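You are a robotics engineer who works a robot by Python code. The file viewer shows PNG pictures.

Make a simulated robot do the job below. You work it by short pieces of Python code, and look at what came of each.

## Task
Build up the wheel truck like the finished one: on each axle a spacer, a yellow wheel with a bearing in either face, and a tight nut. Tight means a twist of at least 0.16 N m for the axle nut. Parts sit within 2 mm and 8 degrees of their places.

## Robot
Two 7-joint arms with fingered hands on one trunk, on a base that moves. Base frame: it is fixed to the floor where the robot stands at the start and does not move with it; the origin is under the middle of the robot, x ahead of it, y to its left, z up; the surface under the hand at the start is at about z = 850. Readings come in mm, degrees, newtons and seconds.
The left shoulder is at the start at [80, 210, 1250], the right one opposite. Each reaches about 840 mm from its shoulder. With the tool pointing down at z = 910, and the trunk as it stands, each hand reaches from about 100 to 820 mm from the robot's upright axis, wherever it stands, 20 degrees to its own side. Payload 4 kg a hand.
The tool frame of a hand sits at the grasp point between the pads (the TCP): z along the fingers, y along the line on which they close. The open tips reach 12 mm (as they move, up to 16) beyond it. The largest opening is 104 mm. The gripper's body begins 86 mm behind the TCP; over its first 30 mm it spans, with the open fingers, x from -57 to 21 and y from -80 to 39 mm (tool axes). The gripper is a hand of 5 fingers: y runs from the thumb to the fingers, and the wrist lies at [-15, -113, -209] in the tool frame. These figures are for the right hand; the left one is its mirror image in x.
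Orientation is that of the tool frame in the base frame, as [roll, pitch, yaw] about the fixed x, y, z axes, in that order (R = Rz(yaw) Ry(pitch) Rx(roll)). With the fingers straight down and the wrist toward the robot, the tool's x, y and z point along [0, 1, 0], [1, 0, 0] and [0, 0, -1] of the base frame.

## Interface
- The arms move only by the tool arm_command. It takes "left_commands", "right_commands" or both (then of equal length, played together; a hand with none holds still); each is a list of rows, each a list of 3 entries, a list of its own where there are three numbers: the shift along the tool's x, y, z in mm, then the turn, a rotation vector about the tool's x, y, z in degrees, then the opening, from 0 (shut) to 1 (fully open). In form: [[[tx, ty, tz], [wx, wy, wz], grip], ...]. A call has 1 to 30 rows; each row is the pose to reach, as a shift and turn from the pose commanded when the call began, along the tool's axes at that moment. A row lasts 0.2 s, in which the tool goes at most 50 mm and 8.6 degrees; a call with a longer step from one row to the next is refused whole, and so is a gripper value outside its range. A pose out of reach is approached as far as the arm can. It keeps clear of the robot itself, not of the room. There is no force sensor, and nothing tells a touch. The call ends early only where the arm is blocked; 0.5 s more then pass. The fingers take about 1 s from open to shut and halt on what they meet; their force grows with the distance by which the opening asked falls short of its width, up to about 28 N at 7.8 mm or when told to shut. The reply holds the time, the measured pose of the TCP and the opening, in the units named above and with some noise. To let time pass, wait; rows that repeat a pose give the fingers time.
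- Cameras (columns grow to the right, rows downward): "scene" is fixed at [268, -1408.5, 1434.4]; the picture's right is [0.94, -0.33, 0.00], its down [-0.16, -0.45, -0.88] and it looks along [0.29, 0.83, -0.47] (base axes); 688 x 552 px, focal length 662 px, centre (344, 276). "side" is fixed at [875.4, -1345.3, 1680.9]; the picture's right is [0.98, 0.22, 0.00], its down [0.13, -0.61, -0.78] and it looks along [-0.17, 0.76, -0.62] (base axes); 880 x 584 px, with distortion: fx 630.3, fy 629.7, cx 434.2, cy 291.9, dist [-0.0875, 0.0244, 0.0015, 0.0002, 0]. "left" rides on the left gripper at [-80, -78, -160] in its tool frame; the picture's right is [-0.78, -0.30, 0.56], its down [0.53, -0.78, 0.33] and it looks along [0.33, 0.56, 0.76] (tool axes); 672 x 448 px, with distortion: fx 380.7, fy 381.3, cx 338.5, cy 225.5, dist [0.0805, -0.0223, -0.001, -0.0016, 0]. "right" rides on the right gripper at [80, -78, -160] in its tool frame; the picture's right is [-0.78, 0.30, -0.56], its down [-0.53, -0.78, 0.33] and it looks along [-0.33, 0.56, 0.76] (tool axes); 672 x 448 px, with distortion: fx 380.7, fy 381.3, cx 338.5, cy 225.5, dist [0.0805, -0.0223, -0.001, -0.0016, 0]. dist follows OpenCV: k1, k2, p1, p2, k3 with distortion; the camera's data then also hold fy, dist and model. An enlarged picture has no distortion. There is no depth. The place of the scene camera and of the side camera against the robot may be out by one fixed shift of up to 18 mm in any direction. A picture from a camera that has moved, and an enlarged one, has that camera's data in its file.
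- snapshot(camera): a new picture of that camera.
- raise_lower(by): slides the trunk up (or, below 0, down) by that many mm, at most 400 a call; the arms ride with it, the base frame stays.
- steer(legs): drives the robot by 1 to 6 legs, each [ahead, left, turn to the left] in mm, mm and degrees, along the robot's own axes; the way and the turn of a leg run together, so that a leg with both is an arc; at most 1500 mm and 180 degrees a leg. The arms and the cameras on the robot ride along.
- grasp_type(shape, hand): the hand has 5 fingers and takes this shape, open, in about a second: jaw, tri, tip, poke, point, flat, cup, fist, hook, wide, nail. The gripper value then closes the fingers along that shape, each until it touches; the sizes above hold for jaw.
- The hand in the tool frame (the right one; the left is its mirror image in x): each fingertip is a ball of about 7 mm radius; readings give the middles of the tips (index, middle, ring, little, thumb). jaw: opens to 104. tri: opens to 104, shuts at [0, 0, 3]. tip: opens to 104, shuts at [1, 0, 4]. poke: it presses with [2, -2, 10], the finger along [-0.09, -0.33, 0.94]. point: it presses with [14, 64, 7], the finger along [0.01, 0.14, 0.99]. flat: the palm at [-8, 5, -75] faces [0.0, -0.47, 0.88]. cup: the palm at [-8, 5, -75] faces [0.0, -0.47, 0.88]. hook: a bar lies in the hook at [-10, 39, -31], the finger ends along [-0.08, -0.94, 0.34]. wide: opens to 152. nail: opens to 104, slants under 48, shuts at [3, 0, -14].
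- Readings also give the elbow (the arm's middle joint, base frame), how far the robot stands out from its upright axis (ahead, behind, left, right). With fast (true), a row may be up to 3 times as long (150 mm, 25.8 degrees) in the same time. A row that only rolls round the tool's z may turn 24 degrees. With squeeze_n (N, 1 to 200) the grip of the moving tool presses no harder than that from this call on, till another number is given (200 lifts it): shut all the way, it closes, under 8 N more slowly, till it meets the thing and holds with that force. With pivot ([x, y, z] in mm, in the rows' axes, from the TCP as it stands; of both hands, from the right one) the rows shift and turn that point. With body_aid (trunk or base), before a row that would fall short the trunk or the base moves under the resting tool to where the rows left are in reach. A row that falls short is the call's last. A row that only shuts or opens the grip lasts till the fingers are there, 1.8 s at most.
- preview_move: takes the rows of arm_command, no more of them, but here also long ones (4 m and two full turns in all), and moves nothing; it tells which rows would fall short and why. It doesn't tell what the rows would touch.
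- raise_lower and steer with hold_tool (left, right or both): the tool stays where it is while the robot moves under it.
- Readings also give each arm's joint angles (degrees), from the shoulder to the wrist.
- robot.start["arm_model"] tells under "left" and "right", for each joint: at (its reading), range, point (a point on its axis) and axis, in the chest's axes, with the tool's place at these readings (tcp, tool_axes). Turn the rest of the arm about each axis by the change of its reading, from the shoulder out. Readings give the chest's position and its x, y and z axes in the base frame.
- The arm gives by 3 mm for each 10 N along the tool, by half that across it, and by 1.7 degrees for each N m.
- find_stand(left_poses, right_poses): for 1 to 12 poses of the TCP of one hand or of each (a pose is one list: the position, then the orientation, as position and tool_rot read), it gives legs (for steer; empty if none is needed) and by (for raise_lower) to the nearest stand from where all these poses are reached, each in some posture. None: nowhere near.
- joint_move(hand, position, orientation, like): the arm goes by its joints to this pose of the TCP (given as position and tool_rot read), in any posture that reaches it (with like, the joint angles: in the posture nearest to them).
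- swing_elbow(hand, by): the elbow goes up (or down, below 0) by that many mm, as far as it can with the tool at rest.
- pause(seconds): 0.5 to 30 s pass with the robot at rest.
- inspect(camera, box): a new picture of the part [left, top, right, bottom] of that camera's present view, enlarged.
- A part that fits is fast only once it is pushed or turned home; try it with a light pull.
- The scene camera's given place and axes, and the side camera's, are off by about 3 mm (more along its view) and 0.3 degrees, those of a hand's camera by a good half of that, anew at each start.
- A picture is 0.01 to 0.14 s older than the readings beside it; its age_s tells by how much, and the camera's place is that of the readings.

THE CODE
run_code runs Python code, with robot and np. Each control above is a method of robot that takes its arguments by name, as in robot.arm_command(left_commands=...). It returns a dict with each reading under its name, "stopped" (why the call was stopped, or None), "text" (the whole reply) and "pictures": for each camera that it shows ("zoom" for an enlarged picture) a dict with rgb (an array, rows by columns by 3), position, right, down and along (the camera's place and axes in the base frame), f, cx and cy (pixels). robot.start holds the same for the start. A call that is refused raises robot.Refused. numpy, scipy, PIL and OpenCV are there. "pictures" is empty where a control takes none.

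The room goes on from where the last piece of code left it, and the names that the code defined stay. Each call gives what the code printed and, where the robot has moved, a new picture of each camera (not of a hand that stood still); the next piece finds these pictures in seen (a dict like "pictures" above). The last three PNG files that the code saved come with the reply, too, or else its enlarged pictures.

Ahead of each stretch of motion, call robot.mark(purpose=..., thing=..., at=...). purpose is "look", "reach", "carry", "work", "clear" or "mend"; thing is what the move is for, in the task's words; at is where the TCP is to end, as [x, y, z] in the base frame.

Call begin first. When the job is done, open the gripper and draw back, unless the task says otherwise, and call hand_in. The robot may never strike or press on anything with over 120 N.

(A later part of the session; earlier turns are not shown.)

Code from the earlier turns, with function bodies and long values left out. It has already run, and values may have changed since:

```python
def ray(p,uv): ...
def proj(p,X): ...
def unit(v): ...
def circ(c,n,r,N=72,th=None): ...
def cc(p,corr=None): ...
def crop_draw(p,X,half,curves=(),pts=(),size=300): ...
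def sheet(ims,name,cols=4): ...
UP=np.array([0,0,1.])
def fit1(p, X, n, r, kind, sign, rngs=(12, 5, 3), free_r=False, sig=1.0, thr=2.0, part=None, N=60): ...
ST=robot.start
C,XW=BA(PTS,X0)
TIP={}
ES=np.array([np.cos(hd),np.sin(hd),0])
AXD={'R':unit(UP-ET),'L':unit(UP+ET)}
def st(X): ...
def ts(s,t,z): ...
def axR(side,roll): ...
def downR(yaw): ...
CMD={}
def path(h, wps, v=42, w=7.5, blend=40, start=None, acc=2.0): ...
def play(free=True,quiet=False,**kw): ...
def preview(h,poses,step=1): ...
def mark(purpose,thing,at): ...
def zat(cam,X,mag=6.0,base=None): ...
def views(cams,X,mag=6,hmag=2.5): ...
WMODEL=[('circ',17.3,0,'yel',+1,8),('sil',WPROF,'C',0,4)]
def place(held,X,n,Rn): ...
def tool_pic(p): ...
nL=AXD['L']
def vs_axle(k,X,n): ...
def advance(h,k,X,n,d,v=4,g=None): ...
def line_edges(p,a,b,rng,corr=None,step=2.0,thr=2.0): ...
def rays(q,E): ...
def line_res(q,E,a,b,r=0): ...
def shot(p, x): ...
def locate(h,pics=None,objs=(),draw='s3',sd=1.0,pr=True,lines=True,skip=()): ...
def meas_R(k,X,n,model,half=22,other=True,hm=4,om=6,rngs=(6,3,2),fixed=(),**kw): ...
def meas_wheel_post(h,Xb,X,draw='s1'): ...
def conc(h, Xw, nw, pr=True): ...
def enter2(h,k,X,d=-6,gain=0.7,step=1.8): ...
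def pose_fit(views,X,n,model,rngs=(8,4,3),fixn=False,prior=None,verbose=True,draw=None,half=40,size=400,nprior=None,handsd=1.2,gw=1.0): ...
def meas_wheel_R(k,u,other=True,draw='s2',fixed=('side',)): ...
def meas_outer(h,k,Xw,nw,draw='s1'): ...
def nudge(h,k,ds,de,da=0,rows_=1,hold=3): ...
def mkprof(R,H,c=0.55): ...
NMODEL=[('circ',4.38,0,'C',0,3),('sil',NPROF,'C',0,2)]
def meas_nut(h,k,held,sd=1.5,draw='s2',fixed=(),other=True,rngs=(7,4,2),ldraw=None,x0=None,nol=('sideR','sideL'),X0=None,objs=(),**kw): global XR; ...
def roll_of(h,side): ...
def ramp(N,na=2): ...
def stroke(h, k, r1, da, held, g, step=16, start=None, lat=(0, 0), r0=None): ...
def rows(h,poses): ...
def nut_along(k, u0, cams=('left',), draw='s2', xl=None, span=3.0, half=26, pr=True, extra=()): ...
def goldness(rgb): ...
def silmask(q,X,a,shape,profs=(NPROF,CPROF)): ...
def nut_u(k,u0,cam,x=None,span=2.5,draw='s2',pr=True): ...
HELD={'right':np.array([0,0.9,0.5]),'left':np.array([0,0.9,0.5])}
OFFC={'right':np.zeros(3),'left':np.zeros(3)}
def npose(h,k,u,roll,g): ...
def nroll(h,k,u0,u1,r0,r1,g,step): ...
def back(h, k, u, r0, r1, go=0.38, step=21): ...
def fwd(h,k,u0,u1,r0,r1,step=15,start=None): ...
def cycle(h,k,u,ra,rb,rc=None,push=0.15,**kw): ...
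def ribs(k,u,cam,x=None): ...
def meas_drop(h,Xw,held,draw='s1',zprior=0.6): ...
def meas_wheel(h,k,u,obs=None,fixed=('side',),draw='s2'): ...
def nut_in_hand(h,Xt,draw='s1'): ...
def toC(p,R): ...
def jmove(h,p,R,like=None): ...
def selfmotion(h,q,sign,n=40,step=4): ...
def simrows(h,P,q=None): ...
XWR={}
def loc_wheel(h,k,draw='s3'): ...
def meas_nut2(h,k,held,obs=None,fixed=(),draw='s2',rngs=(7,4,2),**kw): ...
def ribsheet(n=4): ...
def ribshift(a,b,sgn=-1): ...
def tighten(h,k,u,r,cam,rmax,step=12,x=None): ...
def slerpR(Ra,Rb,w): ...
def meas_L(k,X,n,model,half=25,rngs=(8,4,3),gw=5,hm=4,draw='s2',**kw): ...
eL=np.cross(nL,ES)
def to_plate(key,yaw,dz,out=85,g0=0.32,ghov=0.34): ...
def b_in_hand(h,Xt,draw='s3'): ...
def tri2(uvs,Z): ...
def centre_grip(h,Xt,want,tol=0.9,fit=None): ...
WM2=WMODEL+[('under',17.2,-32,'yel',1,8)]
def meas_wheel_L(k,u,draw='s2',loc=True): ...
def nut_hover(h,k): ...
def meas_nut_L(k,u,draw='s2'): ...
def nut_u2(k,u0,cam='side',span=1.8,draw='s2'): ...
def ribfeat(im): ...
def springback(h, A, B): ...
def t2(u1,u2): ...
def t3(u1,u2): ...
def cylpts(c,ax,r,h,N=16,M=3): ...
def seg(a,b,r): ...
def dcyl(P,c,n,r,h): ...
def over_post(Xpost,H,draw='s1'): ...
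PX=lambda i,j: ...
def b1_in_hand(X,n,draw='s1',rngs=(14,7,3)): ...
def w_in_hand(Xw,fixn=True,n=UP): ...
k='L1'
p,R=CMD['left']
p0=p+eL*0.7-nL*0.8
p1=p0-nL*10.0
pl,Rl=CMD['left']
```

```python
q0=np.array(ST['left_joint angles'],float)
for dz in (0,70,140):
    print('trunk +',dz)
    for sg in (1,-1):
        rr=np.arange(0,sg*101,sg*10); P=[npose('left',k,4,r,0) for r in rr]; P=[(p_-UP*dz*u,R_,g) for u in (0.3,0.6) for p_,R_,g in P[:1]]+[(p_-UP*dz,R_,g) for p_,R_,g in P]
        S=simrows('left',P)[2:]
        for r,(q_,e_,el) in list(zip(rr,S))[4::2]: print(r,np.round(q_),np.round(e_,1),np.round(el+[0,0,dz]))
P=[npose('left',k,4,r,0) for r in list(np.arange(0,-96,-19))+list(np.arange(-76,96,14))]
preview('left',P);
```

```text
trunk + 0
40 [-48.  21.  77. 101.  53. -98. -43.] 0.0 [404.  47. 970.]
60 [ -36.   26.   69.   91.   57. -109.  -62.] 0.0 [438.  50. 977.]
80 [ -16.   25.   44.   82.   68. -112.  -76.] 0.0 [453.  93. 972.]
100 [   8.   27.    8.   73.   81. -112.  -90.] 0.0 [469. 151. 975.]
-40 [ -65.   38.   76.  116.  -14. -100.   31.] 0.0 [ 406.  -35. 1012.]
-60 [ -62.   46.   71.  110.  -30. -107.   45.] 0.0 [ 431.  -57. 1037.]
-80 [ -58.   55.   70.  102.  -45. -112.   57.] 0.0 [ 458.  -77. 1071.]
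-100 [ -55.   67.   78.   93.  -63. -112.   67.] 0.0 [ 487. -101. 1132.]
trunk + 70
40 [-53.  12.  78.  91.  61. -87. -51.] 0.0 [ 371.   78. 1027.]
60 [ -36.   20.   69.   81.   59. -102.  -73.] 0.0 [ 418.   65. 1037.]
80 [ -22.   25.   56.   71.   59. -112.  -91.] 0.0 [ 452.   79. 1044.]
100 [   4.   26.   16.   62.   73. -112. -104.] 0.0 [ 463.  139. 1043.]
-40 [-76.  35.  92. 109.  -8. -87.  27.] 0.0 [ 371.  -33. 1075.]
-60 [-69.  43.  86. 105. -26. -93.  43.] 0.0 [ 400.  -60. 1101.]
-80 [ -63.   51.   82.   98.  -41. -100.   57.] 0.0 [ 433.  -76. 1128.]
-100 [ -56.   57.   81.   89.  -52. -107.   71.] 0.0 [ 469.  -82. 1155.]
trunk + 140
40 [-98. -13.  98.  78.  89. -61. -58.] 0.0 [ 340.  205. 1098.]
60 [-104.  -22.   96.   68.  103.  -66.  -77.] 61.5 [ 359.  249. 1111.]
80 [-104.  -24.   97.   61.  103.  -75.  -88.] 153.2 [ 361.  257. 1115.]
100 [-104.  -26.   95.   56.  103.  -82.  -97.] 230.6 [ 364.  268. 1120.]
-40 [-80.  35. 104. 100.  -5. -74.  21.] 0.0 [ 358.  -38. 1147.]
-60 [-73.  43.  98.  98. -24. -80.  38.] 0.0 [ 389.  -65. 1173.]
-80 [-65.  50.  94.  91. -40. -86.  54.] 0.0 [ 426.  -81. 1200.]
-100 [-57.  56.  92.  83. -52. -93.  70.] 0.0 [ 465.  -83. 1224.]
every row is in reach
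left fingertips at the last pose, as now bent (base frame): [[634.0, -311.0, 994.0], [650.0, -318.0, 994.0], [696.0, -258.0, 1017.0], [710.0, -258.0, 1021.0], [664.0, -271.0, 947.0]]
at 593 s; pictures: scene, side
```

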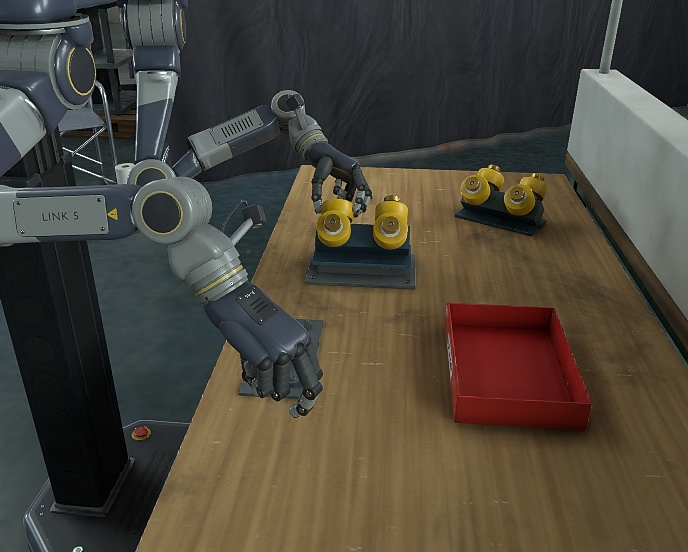

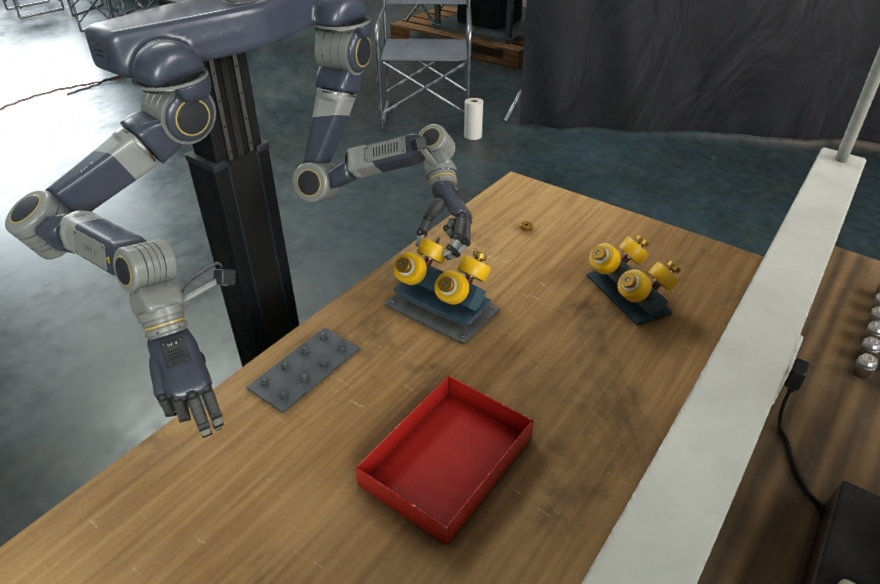

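```python
p,R=CMD['left']; pl=p+nL*3; Rl=R
mark('clear','wheel',pl+nL*55)
play(left=[(p+nL*1.5,R,0.0),(pl,R,0.0),(pl,R,0.68)],free=False,quiet=True)
RN=downR(10); gN=XW['n3']-UP*0.2-RN[:,1]*0.8
P=path('left',[(pl+nL*60,Rl,.68),(ts(740,200,990),slerpR(Rl,RN,.7),.45),(gN+UP*60,RN,.42),(gN+UP*20,RN,.42)],blend=[18,60,25],acc=2.5)
mark('reach','axle nut',gN)
play(left=P+[P[-1]])
tt=nut_hover('left','n3')
V=views(('scene','side'),TIP[k]-nL*28); XWR[k]=pose_fit(V,TIP[k]-nL*15+eL*0.6,nL,WM2,rngs=(8,4,3),gw=8,draw='s2',half=42,size=450); vs_axle(k,*XWR[k])
```

```text
left t=598.1 st=[753.89 304.37 882.3 ] dev_tool=[ 3.07 -0.94  0.8 ] rot=[-0.1   0.1   0.08] open=44.1 q=[-15.  24.  58.  98.   0. -79. -35.] chestz=1251.4
fit [('left', 'circ', 58, 59, -0.05), ('left', 'sil', 80, 96, -0.08)] []
true-read [-0.65 -1.86  0.33] true-cmd [-0.09  0.09 -1.37]
fit [('scene', 'sil', 66, 72, -0.08), ('scene', 'under', 1, 6, -0.07), ('side', 'sil', 59, 90, -0.04)] []
L1 off s,e,along [ -0.04   1.51 -15.11] tilt [-0.21  0.66]
at 598 s; pictures: scene, left, side, s1.png, s2.png
```

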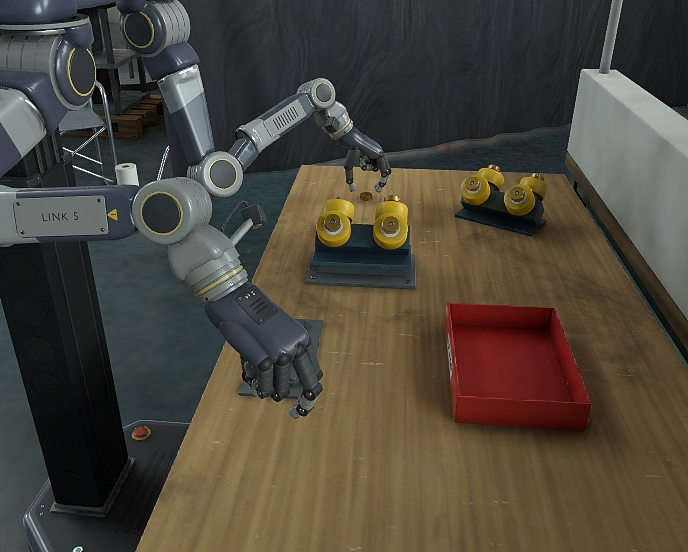

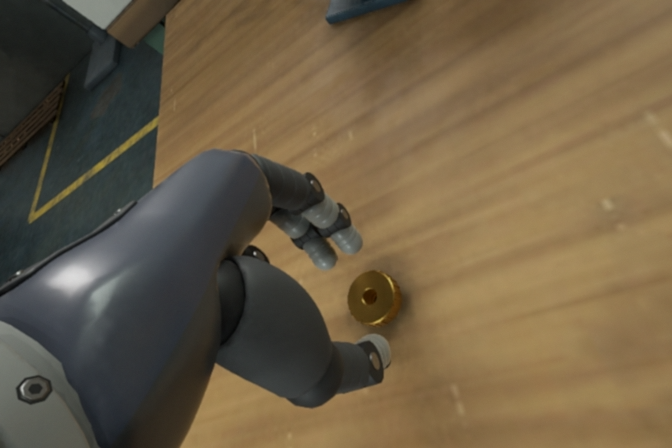

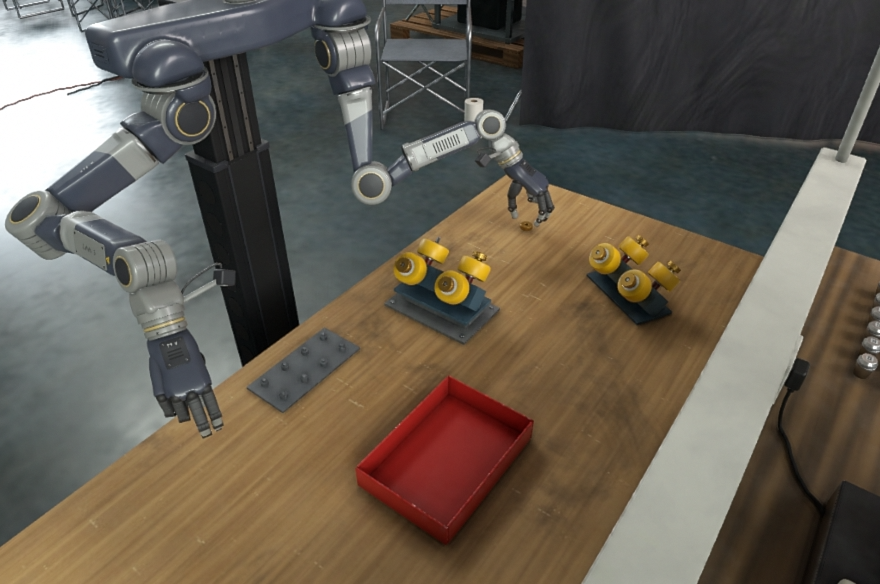

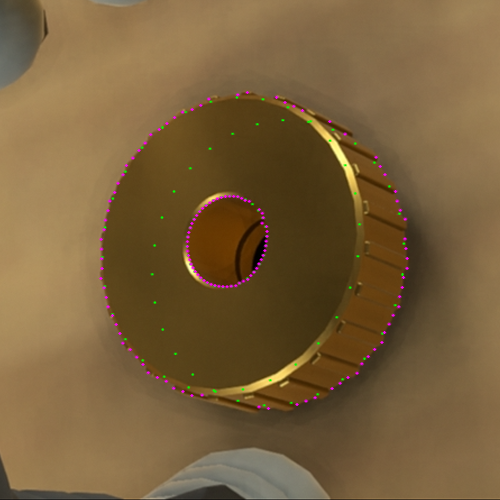

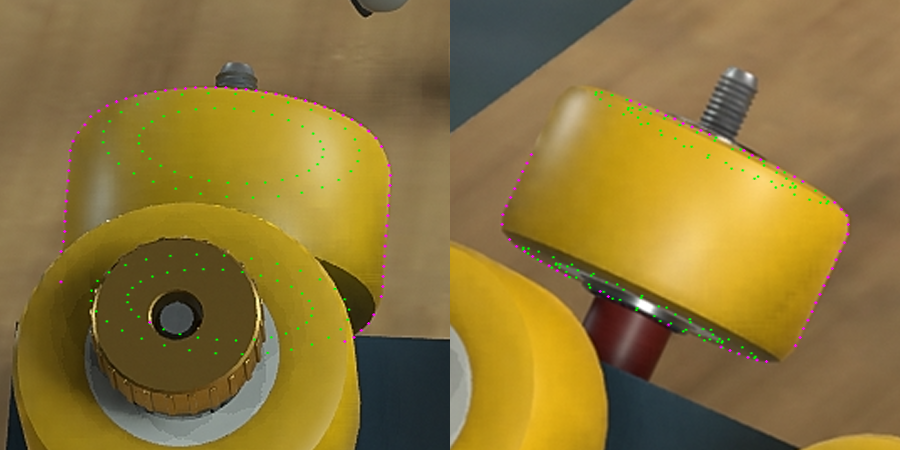

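```python
p1=gN+UP*0.9
mark('reach','axle nut',p1)
play(left=path('left',[(p1,RN,0.38)],v=7,acc=1.5)+[(p1,RN,0.38)],free=False)
HN=nut_in_hand('left',XW['n3']); print(HN,ST['left_fingertips'])
d=HN[0]-np.array([0,0.3,0.0])
if np.abs(d[:2]).max()<1.5 and abs(d[2])<1.0:
    play(left=[(p1,RN,0.0)],free=False,squeeze_n=12); HN=nut_in_hand('left',XW['n3']); print(HN,ST['left_fingertips'])
```

```text
left t=599.2 st=[755.28 300.06 863.4 ] dev_tool=[-1.42 -0.31  0.59] rot=[-0.1  -0.    0.08] open=39.7 q=[-16.  22.  58.  96.   2. -76. -34.] chestz=1251.4
fit [('left', 'circ', 50, 60, -0.05), ('left', 'sil', 78, 97, -0.08)] []
(array([1.86, 1.32, 0.02]), array([ 0.,  0., -1.])) [[-8.9, 26.7, 4.3], [9.0, 26.0, 4.0], [24.2, -7.5, -54.9], [37.1, -8.7, -60.7], [0.4, -27.9, 3.0]]
at 599 s; pictures: scene, left, side, s1.png
```

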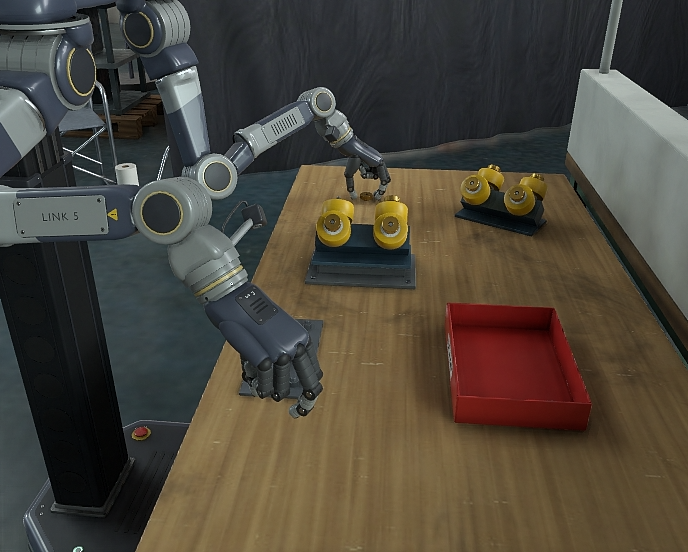

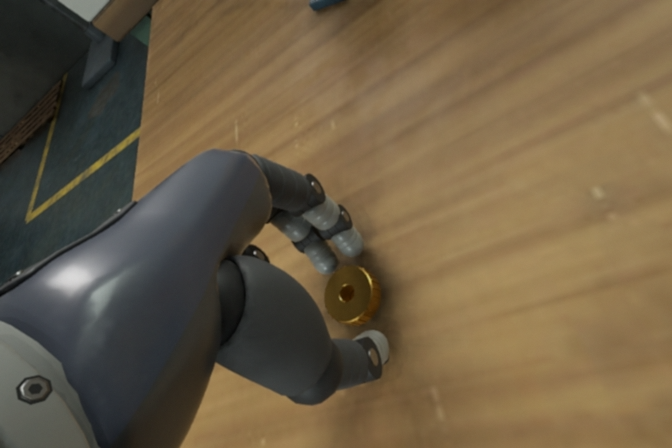

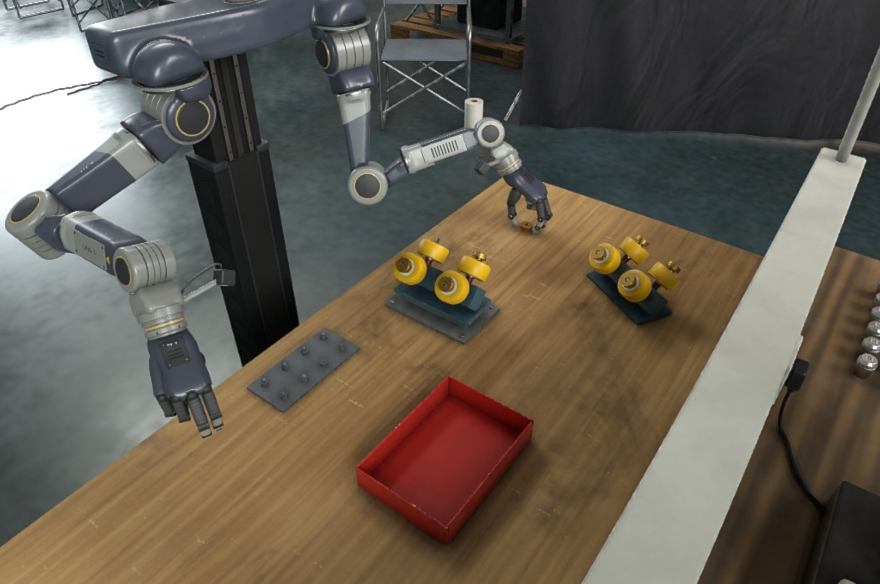

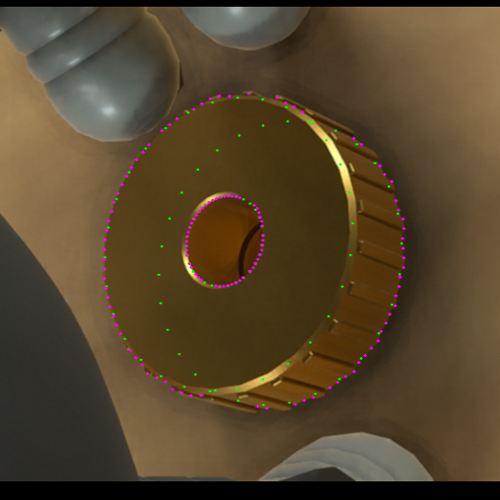

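```python
p2=p1+RN@np.array([1.4,0.7,0.1])
mark('reach','axle nut',p2)
play(left=[(p2,RN,0.38),(p2,RN,0.38),(p2,RN,0.0)],free=False,squeeze_n=12); HN=nut_in_hand('left',XW['n3']); print(HN,ST['left_fingertips'])
pl,Rl=CMD['left']
ps,Rs=place(HN,TIP[k]+nL*(13.7+6),nL,axR('L',-70))
P=path('left',[(pl+UP*45,Rl,0),(ts(738,170,1000),slerpR(Rl,Rs,.55),0),(ps+nL*45,Rs,0),(ps,Rs,0)],blend=[25,60,22],acc=2.5)
S=simrows('left',P); print(len(P))
for (p_,R_,g),(q_,e_,el) in zip(P,S): print(st(p_),np.round(q_),np.round(e_,1),np.round(el))
preview('left',P);
```

```text
left t=601.1 st=[755.99 300.93 863.9 ] dev_tool=[-2.08 -0.17 -0.01] rot=[-0.1   0.1  -0.02] open=23.9 q=[-16.  22.  58.  96.   2. -76. -35.] chestz=1251.4
fit [('left', 'circ', 58, 60, -0.06), ('left', 'sil', 66, 84, -0.09)] []
(array([ 1.64,  0.83, -0.52]), array([ 0.,  0., -1.])) [[-8.9, 17.1, 3.9], [9.2, 18.0, 3.3], [24.9, -6.9, -60.3], [35.2, -8.3, -65.0], [-0.2, -18.2, 2.3]]
14
[755.8  303.01 872.31] [-16.  23.  58.  96.   1. -77. -35.] 0.0 [451.  93. 972.]
[755.56 301.26 897.42] [-15.  26.  57.  99.  -2. -82. -34.] 0.0 [465.  91. 977.]
[752.76 280.33 924.43] [-17.  30.  56. 102.  -8. -89. -26.] 0.0 [479.  82. 985.]
[749.47 255.69 941.3 ] [-20.  33.  55. 104. -13. -94. -18.] 0.0 [488.  71. 993.]
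[746.17 231.06 958.18] [ -22.   36.   54.  106.  -19. -100.  -10.] 0.0 [ 498.   59. 1002.]
[742.83 206.28 974.57] [ -25.   39.   54.  107.  -23. -105.   -3.] 0.0 [ 507.   47. 1012.]
[739.27 180.62 988.16] [ -28.   42.   54.  107.  -28. -109.    5.] 0.0 [ 513.   34. 1021.]
[735.44 153.97 998.6 ] [ -32.   46.   56.  108.  -33. -112.   11.] 0.0 [ 516.   12. 1035.]
[ 731.35  126.35 1005.95] [ -39.   52.   62.  108.  -41. -112.   15.] 0.0 [ 517.  -23. 1061.]
[ 727.04   97.9  1010.64] [ -45.   56.   66.  108.  -46. -112.   22.] 0.0 [ 510.  -47. 1078.]
[ 722.69   69.3  1014.86] [ -50.   60.   69.  109.  -49. -112.   29.] 0.0 [ 500.  -69. 1094.]
[ 719.     36.38 1009.78] [ -55.   61.   72.  109.  -49. -111.   38.] 0.0 [ 480.  -85. 1099.]
[718.79  17.77 992.78] [ -59.   59.   75.  108.  -47. -108.   42.] 0.0 [ 461.  -90. 1092.]
[718.79  11.82 986.82] [ -61.   58.   76.  108.  -47. -107.   43.] 0.0 [ 455.  -91. 1090.]
every row is in reach
left fingertips at the last pose, as now bent (base frame): [[676.0, -285.0, 974.0], [663.0, -273.0, 970.0], [654.0, -234.0, 1027.0], [647.0, -224.0, 1029.0], [648.0, -295.0, 997.0]]
at 601 s; pictures: scene, left, side, s1.png
```

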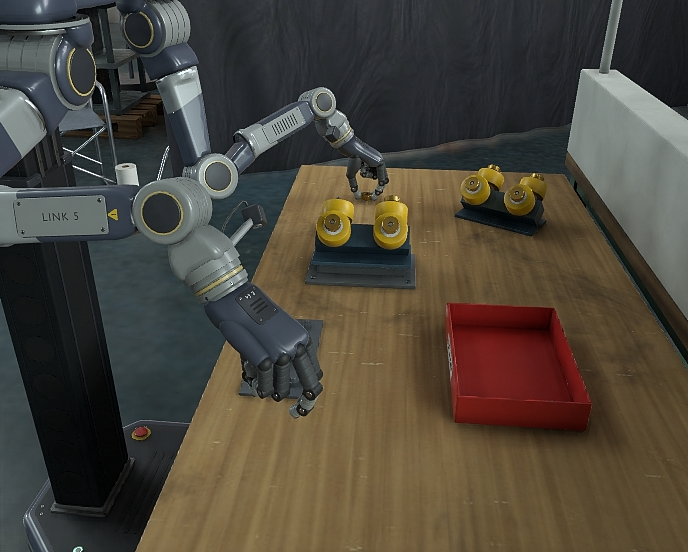

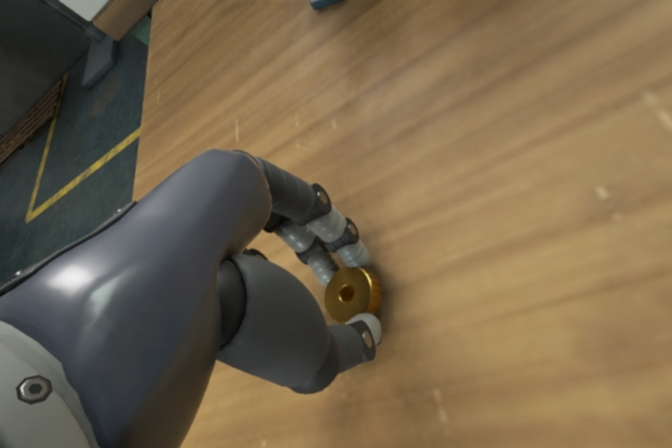

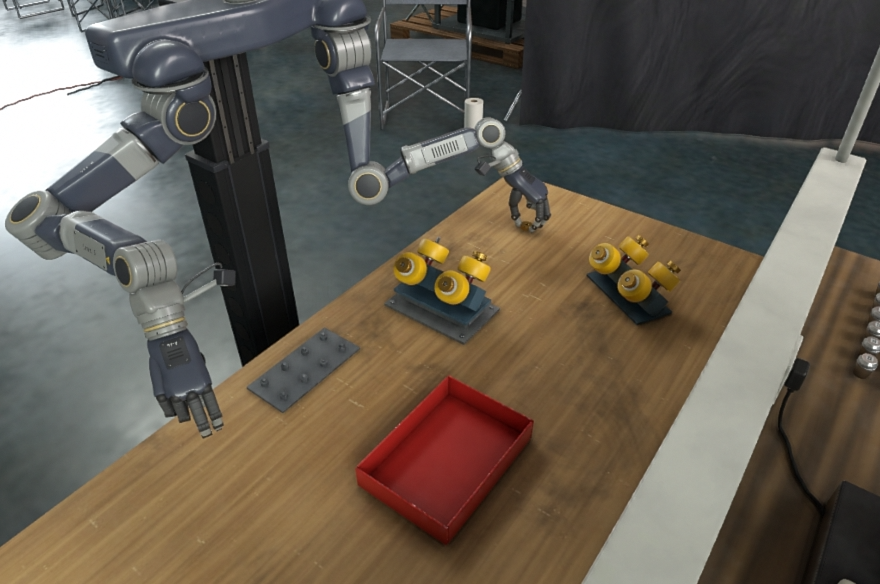

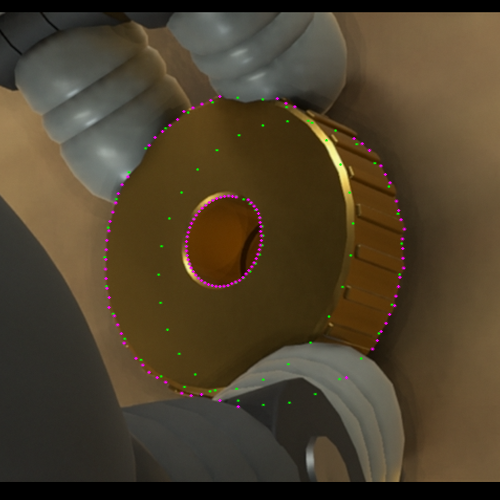

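```python
ps,Rs=place(HN,TIP[k]+nL*(13.7+6),nL,axR('L',-60))
P=path('left',[(pl+UP*40,Rl,0),(ts(738,170,960),slerpR(Rl,Rs,.5),0),(ps+nL*32+eL*3,Rs,0),(ps,Rs,0)],blend=[22,60,16],acc=2.5)
S=simrows('left',P); print(len(P),min(q_[5] for q_,_,_ in S))
mark('carry','axle nut',ps)
play(left=P+[P[-1]])
X,n,d=meas_nut_L(k,19.7)
```

```text
13 -111.9914226546137
left t=604.1 st=[718.55  10.72 986.5 ] dev_tool=[-0.19 -0.29  1.01] rot=[ 0.13 -0.1   0.18] open=21.9 q=[ -62.   52.   75.  112.  -36. -106.   37.] chestz=1250.9
fit [('left', 'circ', 23, 53, -0.01), ('left', 'sil', 52, 83, -0.09), ('scene', 'sil', 53, 79, -0.08), ('side', 'sil', 46, 73, -0.06)] [[1.55 0.82 0.2 ]]
vs cmd [ 1.84 -0.89  1.25]
L1 off s,e,along [-1.05 -1.49 17.56] tilt [0.69 2.45]
L1 off s,e,along [-1.21 -2.07  3.87] tilt [0.69 2.45]
at 604 s; pictures: scene, left, side, s2.png
```

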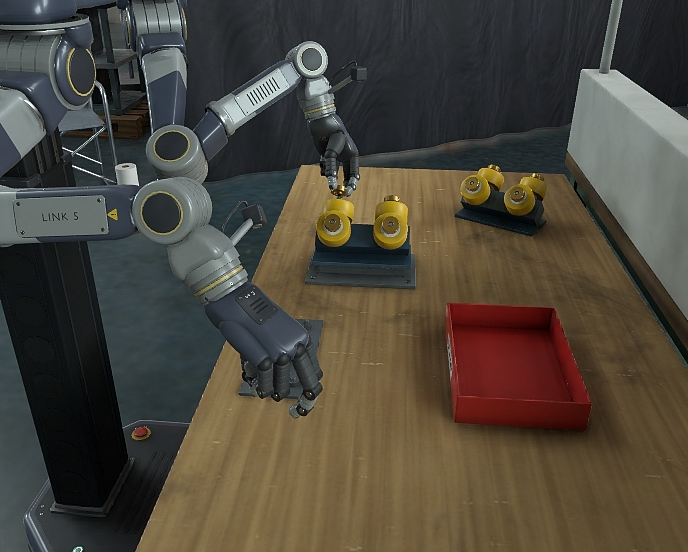

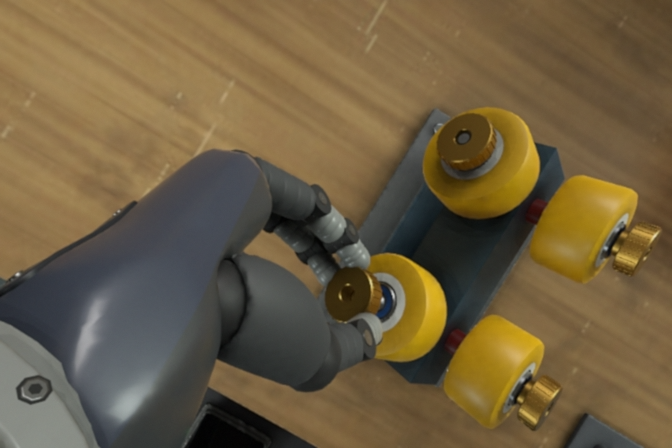

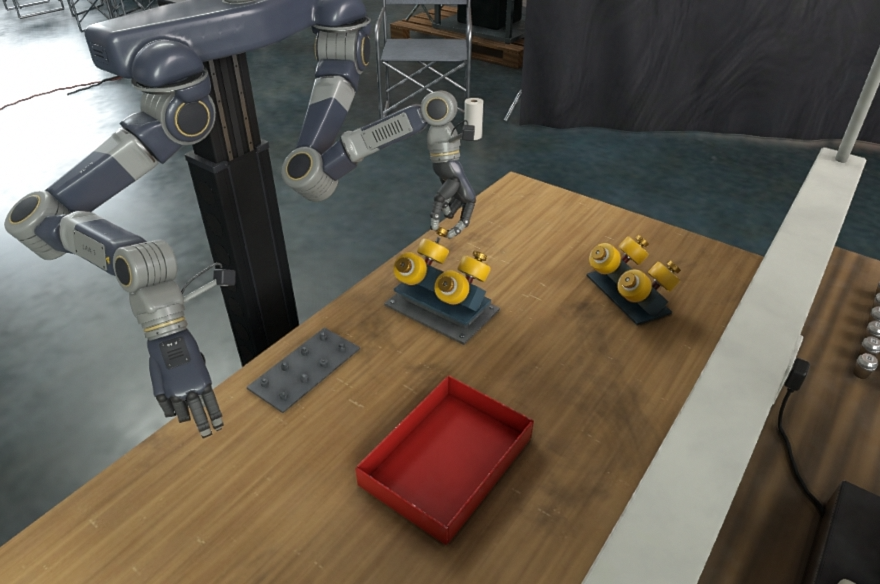

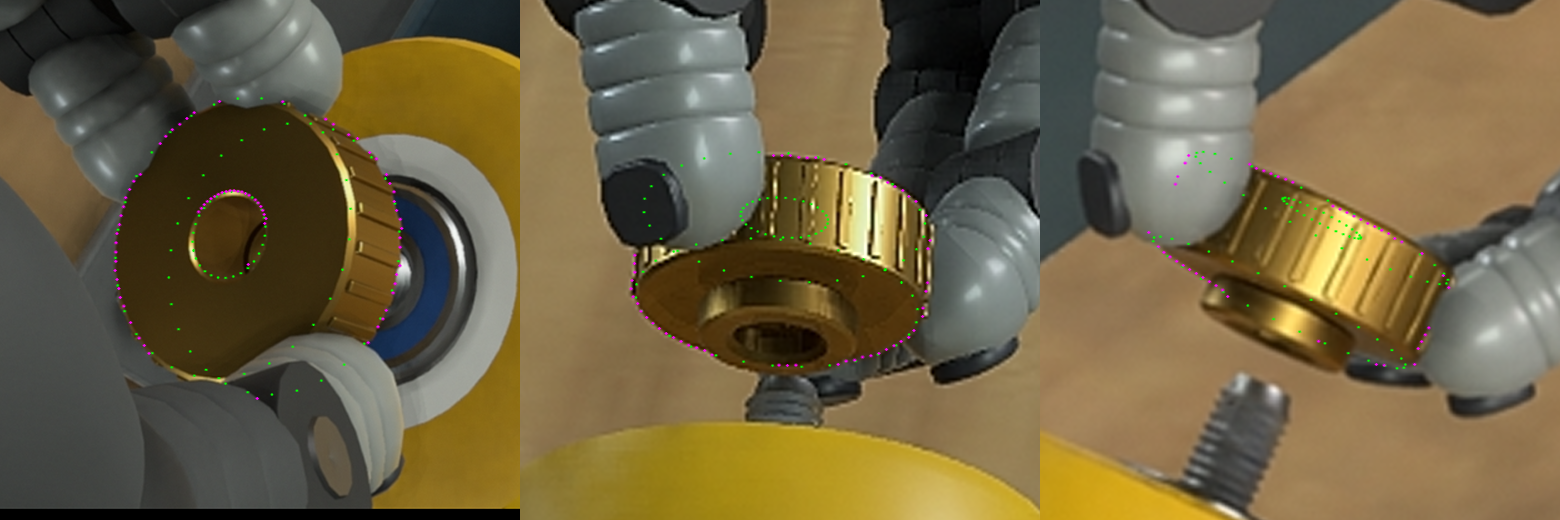

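```python
Xc=X-n*13.7; v=Xc-TIP[k]; lat=v-nL*(v@nL)
P=advance('left',k,Xc-lat*0.25,unit(n+nL*0.3),1.6,v=2.5,g=0.0)
mark('carry','axle nut',P[-1][0])
play(left=P+[P[-1]]*2,free=False)
X,n,d=meas_nut_L(k,15.3)
```

```text
left t=605.0 st=[718.94   9.36 986.  ] dev_tool=[-0.66 -1.83 -0.39] rot=[-0.01  0.11  0.06] open=21.9 q=[ -63.   52.   74.  112.  -38. -105.   39.] chestz=1250.9
fit [('left', 'circ', 31, 53, -0.0), ('left', 'sil', 55, 81, -0.09), ('scene', 'sil', 49, 76, -0.09), ('side', 'sil', 46, 73, -0.05)] [[1.08 1.96 1.94]]
vs cmd [ 1.07 -1.32  1.16]
L1 off s,e,along [ 0.18 -1.14 15.35] tilt [-0.06  0.78]
L1 off s,e,along [ 0.2  -1.33  1.65] tilt [-0.06  0.78]
at 605 s; pictures: scene, side, s2.png
```

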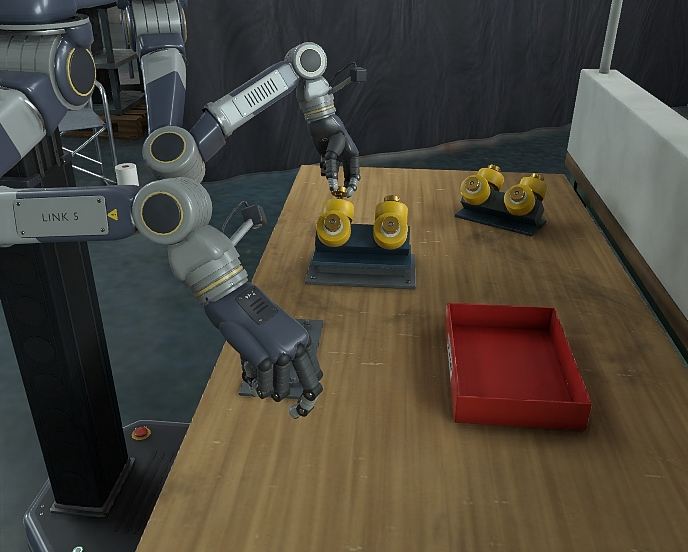

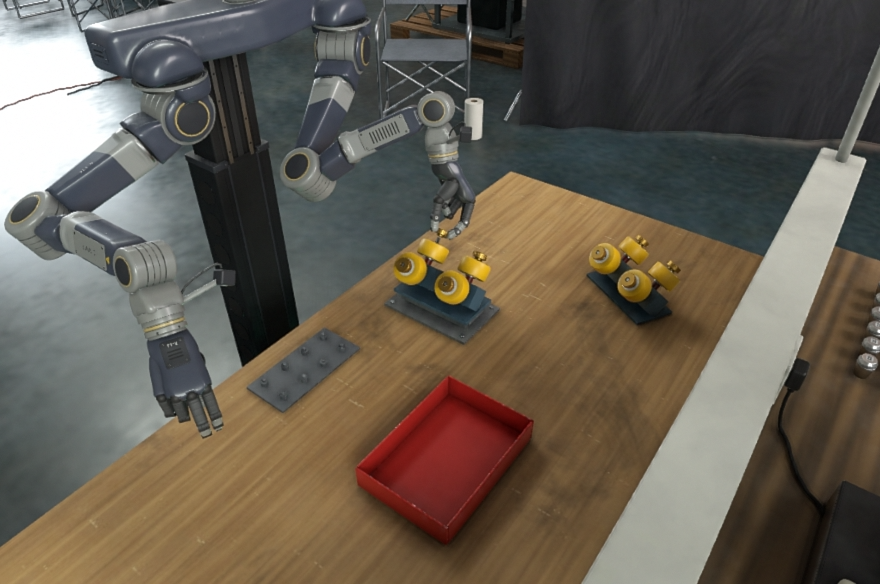

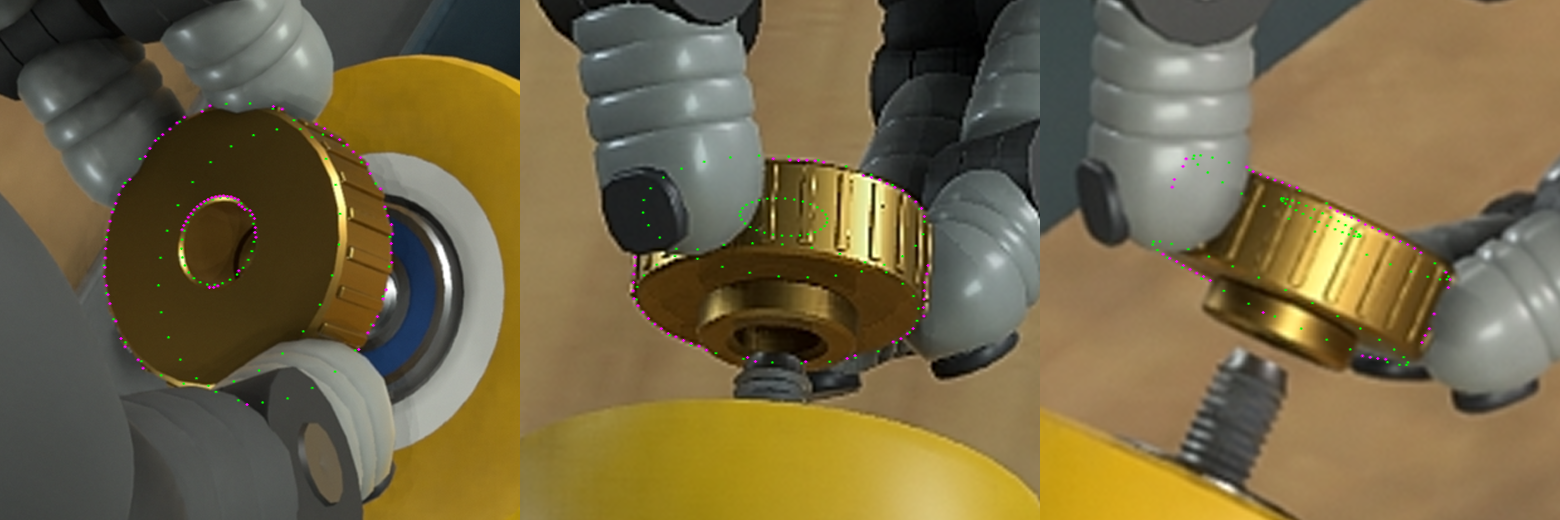

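```python
def nut_vs_wheel(k,u,draw='s1'):
    z0=zat('left',TIP[k]+nL*2,3.2); z=shot(z0,np.zeros(6)); a,b=tool_pic(z0); q=cc(z)
    Xn,nn=pose_fit([z],TIP[k]+nL*u,nL,NMODEL,rngs=(12,6,3),fixn=True,gw=10,verbose=False)
    Xw2,_=pose_fit([z],XWR[k][0],nL,WMODEL,rngs=(12,6,3),fixn=True,gw=10,verbose=False)
    G=fit1(z,Xw2+nL*2,nL,9.38,'blue',-1,(10,5,3),False)
    dv=Xn-Xw2; print('nut vs wheel s,e,a',dv@ES,dv@eL,dv@nL,' expected a',u+15.1)
    # rescale along the rays so that the axial distance is the known one
    o,dr=ray(q,proj(q,Xn)); Xn2=o+dr*((Xw2+nL*(u+15.1)-o)@nL)/(dr@nL); dv=Xn2-Xw2; print('  with known a',dv@ES,dv@eL)
    s=q['f']/np.linalg.norm(Xn-q['position']); sheet([crop_draw(z,TIP[k]+nL*2,42*s,[circ(Xn,nL,14.13,40),circ(Xw2,nL,17.15,40),circ(Xw2+nL*2-eL*0.0,nL,9.38,40)],[],700)],draw,1)
nut_vs_wheel(k,15.35)
print({kk:np.round([(v[0]-TIP[kk])@ES,(v[0]-TIP[kk])@np.cross(AXD[kk[0]],ES),(v[0]-TIP[kk])@AXD[kk[0]]],2) for kk,v in XWR.items()})
```

```text
nut vs wheel s,e,a 0.2237293049466491 -0.5641696964886073 30.39931738906303  expected a 30.45
  with known a 0.23242874943028444 -0.6008593805219618
{'R1': array([  0.09,  -0.86, -15.14]), 'L2': array([  0.  ,   0.81, -15.23]), 'L1': array([ -0.04,   1.51, -15.11])}
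at 605 s; pictures: s1.png
```

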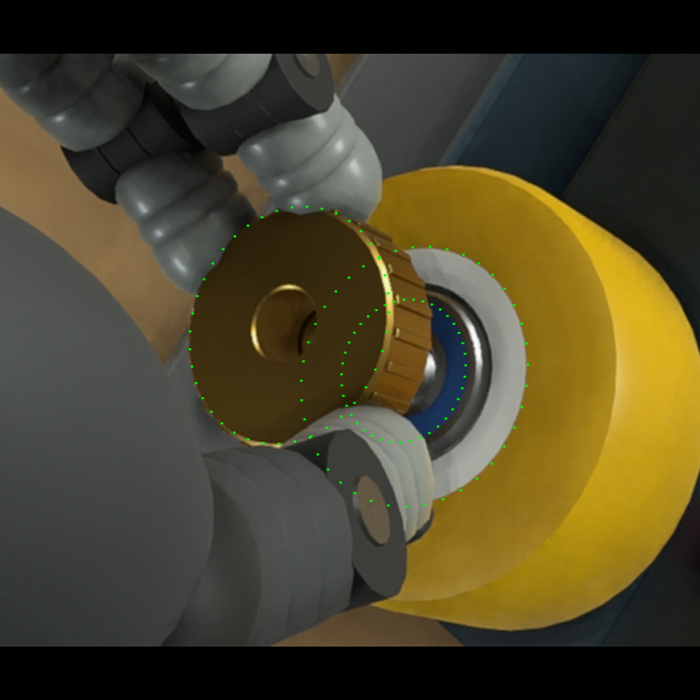

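```python
p,R=CMD['left']; p0=p-ES*0.25+eL*0.1
mark('carry','axle nut',p0-nL*9.2)
play(left=[(p0-nL*d_,R,0.0) for d_ in (0.5,1.5,2.7,4.0,5.0,5.0)],free=False)
X,n,d=meas_nut_L(k,10.4); nut_vs_wheel(k,(X-TIP[k])@nL)
```

```text
left t=606.4 st=[718.14   6.26 980.4 ] dev_tool=[ 0.64 -0.7   0.81] rot=[0.09 0.11 0.06] open=22.0 q=[ -64.   51.   75.  112.  -37. -104.   40.] chestz=1250.9
fit [('left', 'circ', 34, 59, -0.03), ('left', 'sil', 55, 81, -0.08), ('scene', 'sil', 56, 77, -0.07), ('side', 'sil', 40, 73, -0.07)] [[ 0.46  1.74 -0.85]]
vs cmd [ 1.22 -0.88  0.64]
L1 off s,e,along [ 0.02 -0.61 10.89] tilt [-0.62 -0.03]
L1 off s,e,along [ 0.17 -0.6  -2.81] tilt [-0.62 -0.03]
nut vs wheel s,e,a -0.05957460197802605 -0.24636026895678767 25.84074854085279  expected a 25.985303309379045
  with known a -0.0342579154428903 -0.3506126615084916
at 606 s; pictures: scene, left, side, s2.png, s1.png
```

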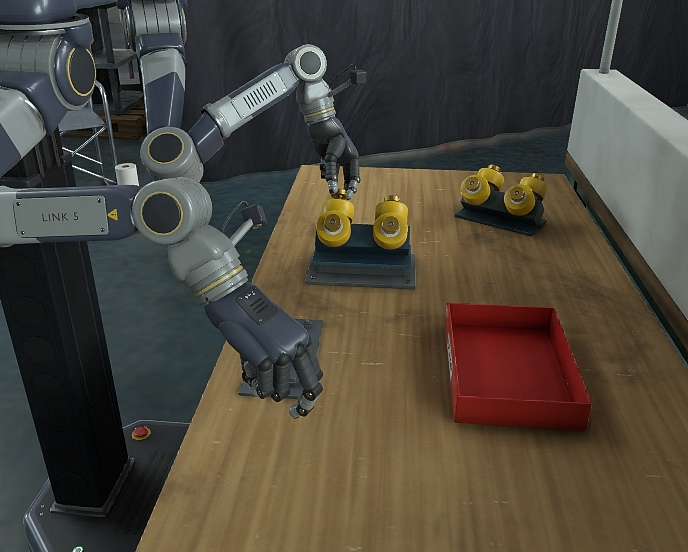

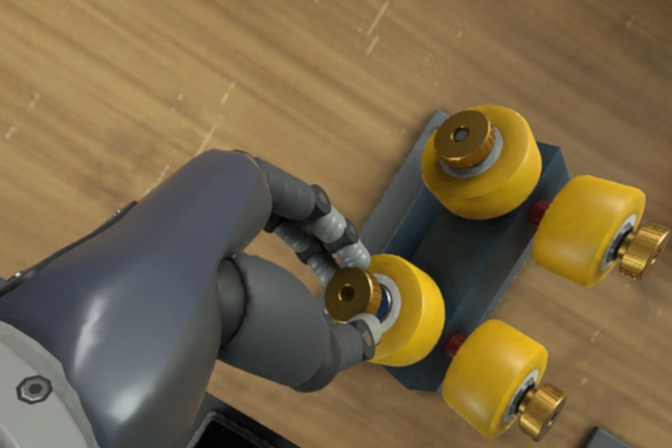

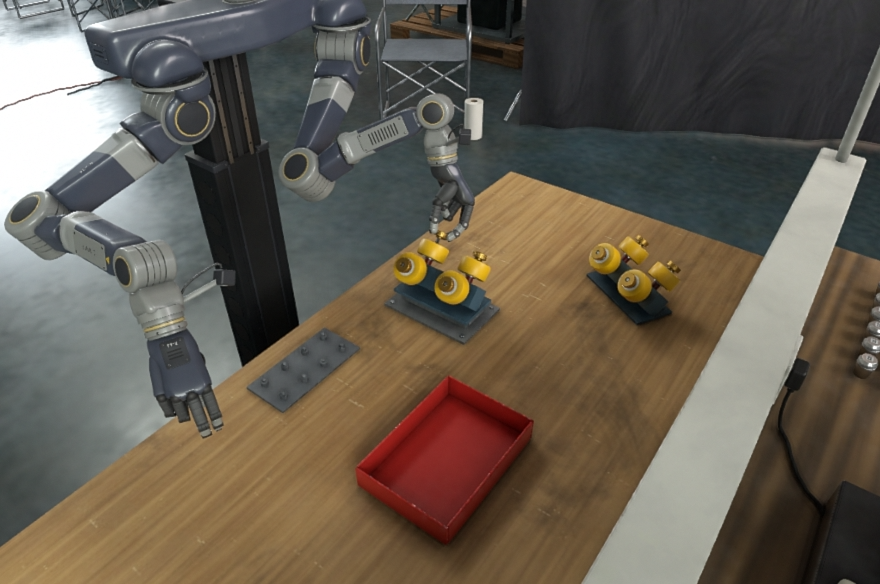

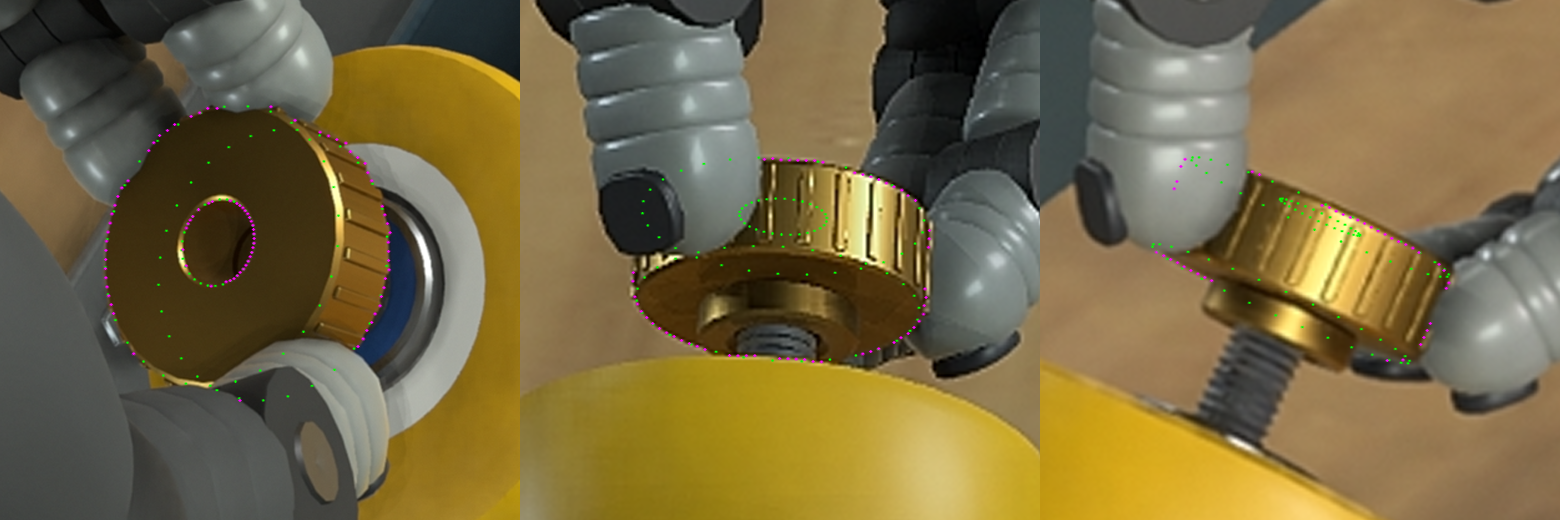

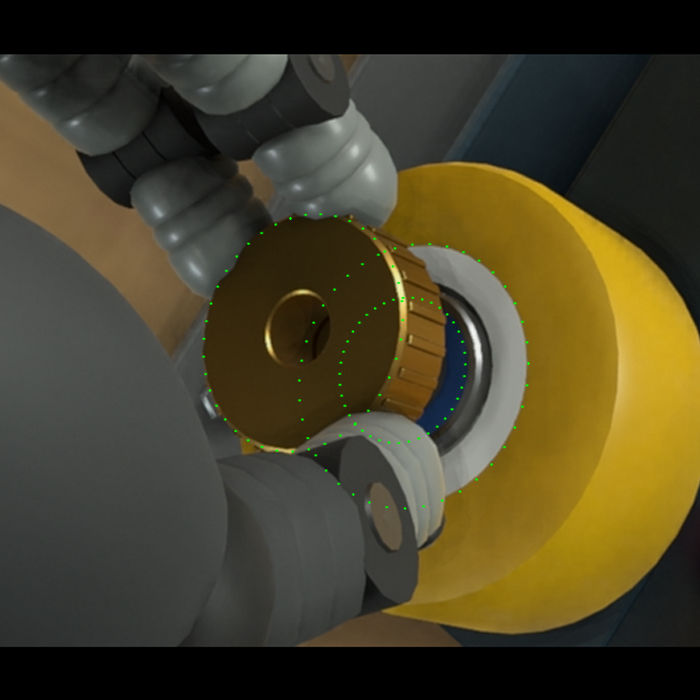

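```python
z0=zat('left',X,4); a,b=tool_pic(z0); z=shot(z0,np.zeros(6))
Xn,_=pose_fit([z],X,nL,NMODEL,rngs=(12,6,3),fixn=True,gw=10); hn=b.T@(Xn-a); print('in hand',hn,'OFFC',OFFC['left'])
p,R=CMD['left']; p1=p-nL*4.8
mark('work','axle nut',p1)
play(left=[(p-nL*d_,R,0.0) for d_ in (1.2,2.6,3.9,4.8,4.8)],free=False)
u=nut_u2(k,6.3)
P=stroke('left',k,78,-2.0,hn,0.0,step=14); preview('left',P);
S=simrows('left',P); print([np.round(q_) for q_,_,_ in S[::3]])
print('offc now',st(CMD['left'][0]+CMD['left'][1]@hn)-st(TIP[k]+nL*u))
```

```text
fit [('left', 'circ', 37, 59, -0.06), ('left', 'sil', 54, 85, -0.07)] []
in hand [ 1.3   0.51 -1.24] OFFC [0. 0. 0.]
left t=607.4 st=[719.55   2.4  977.6 ] dev_tool=[-0.95 -0.64  0.71] rot=[-0.05 -0.03  0.05] open=22.3 q=[ -65.   51.   75.  112.  -37. -104.   40.] chestz=1250.9
L1 nut top along 6.45
every row is in reach
left fingertips at the last pose, as now bent (base frame): [[643.0, -304.0, 984.0], [660.0, -309.0, 983.0], [697.0, -254.0, 1017.0], [710.0, -253.0, 1017.0], [657.0, -281.0, 960.0]]
[array([ -66.,   49.,   76.,  112.,  -33., -102.,   37.]), array([-70.,  35.,  87., 118.,   3., -94.,   8.]), array([-61.,  24.,  88., 110.,  39., -94., -27.]), array([ -36.,   27.,   70.,   92.,   55., -111.,  -64.])]
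offc now [0.63 1.5  0.7 ]
at 607 s; pictures: scene, left, side, s2.png
```

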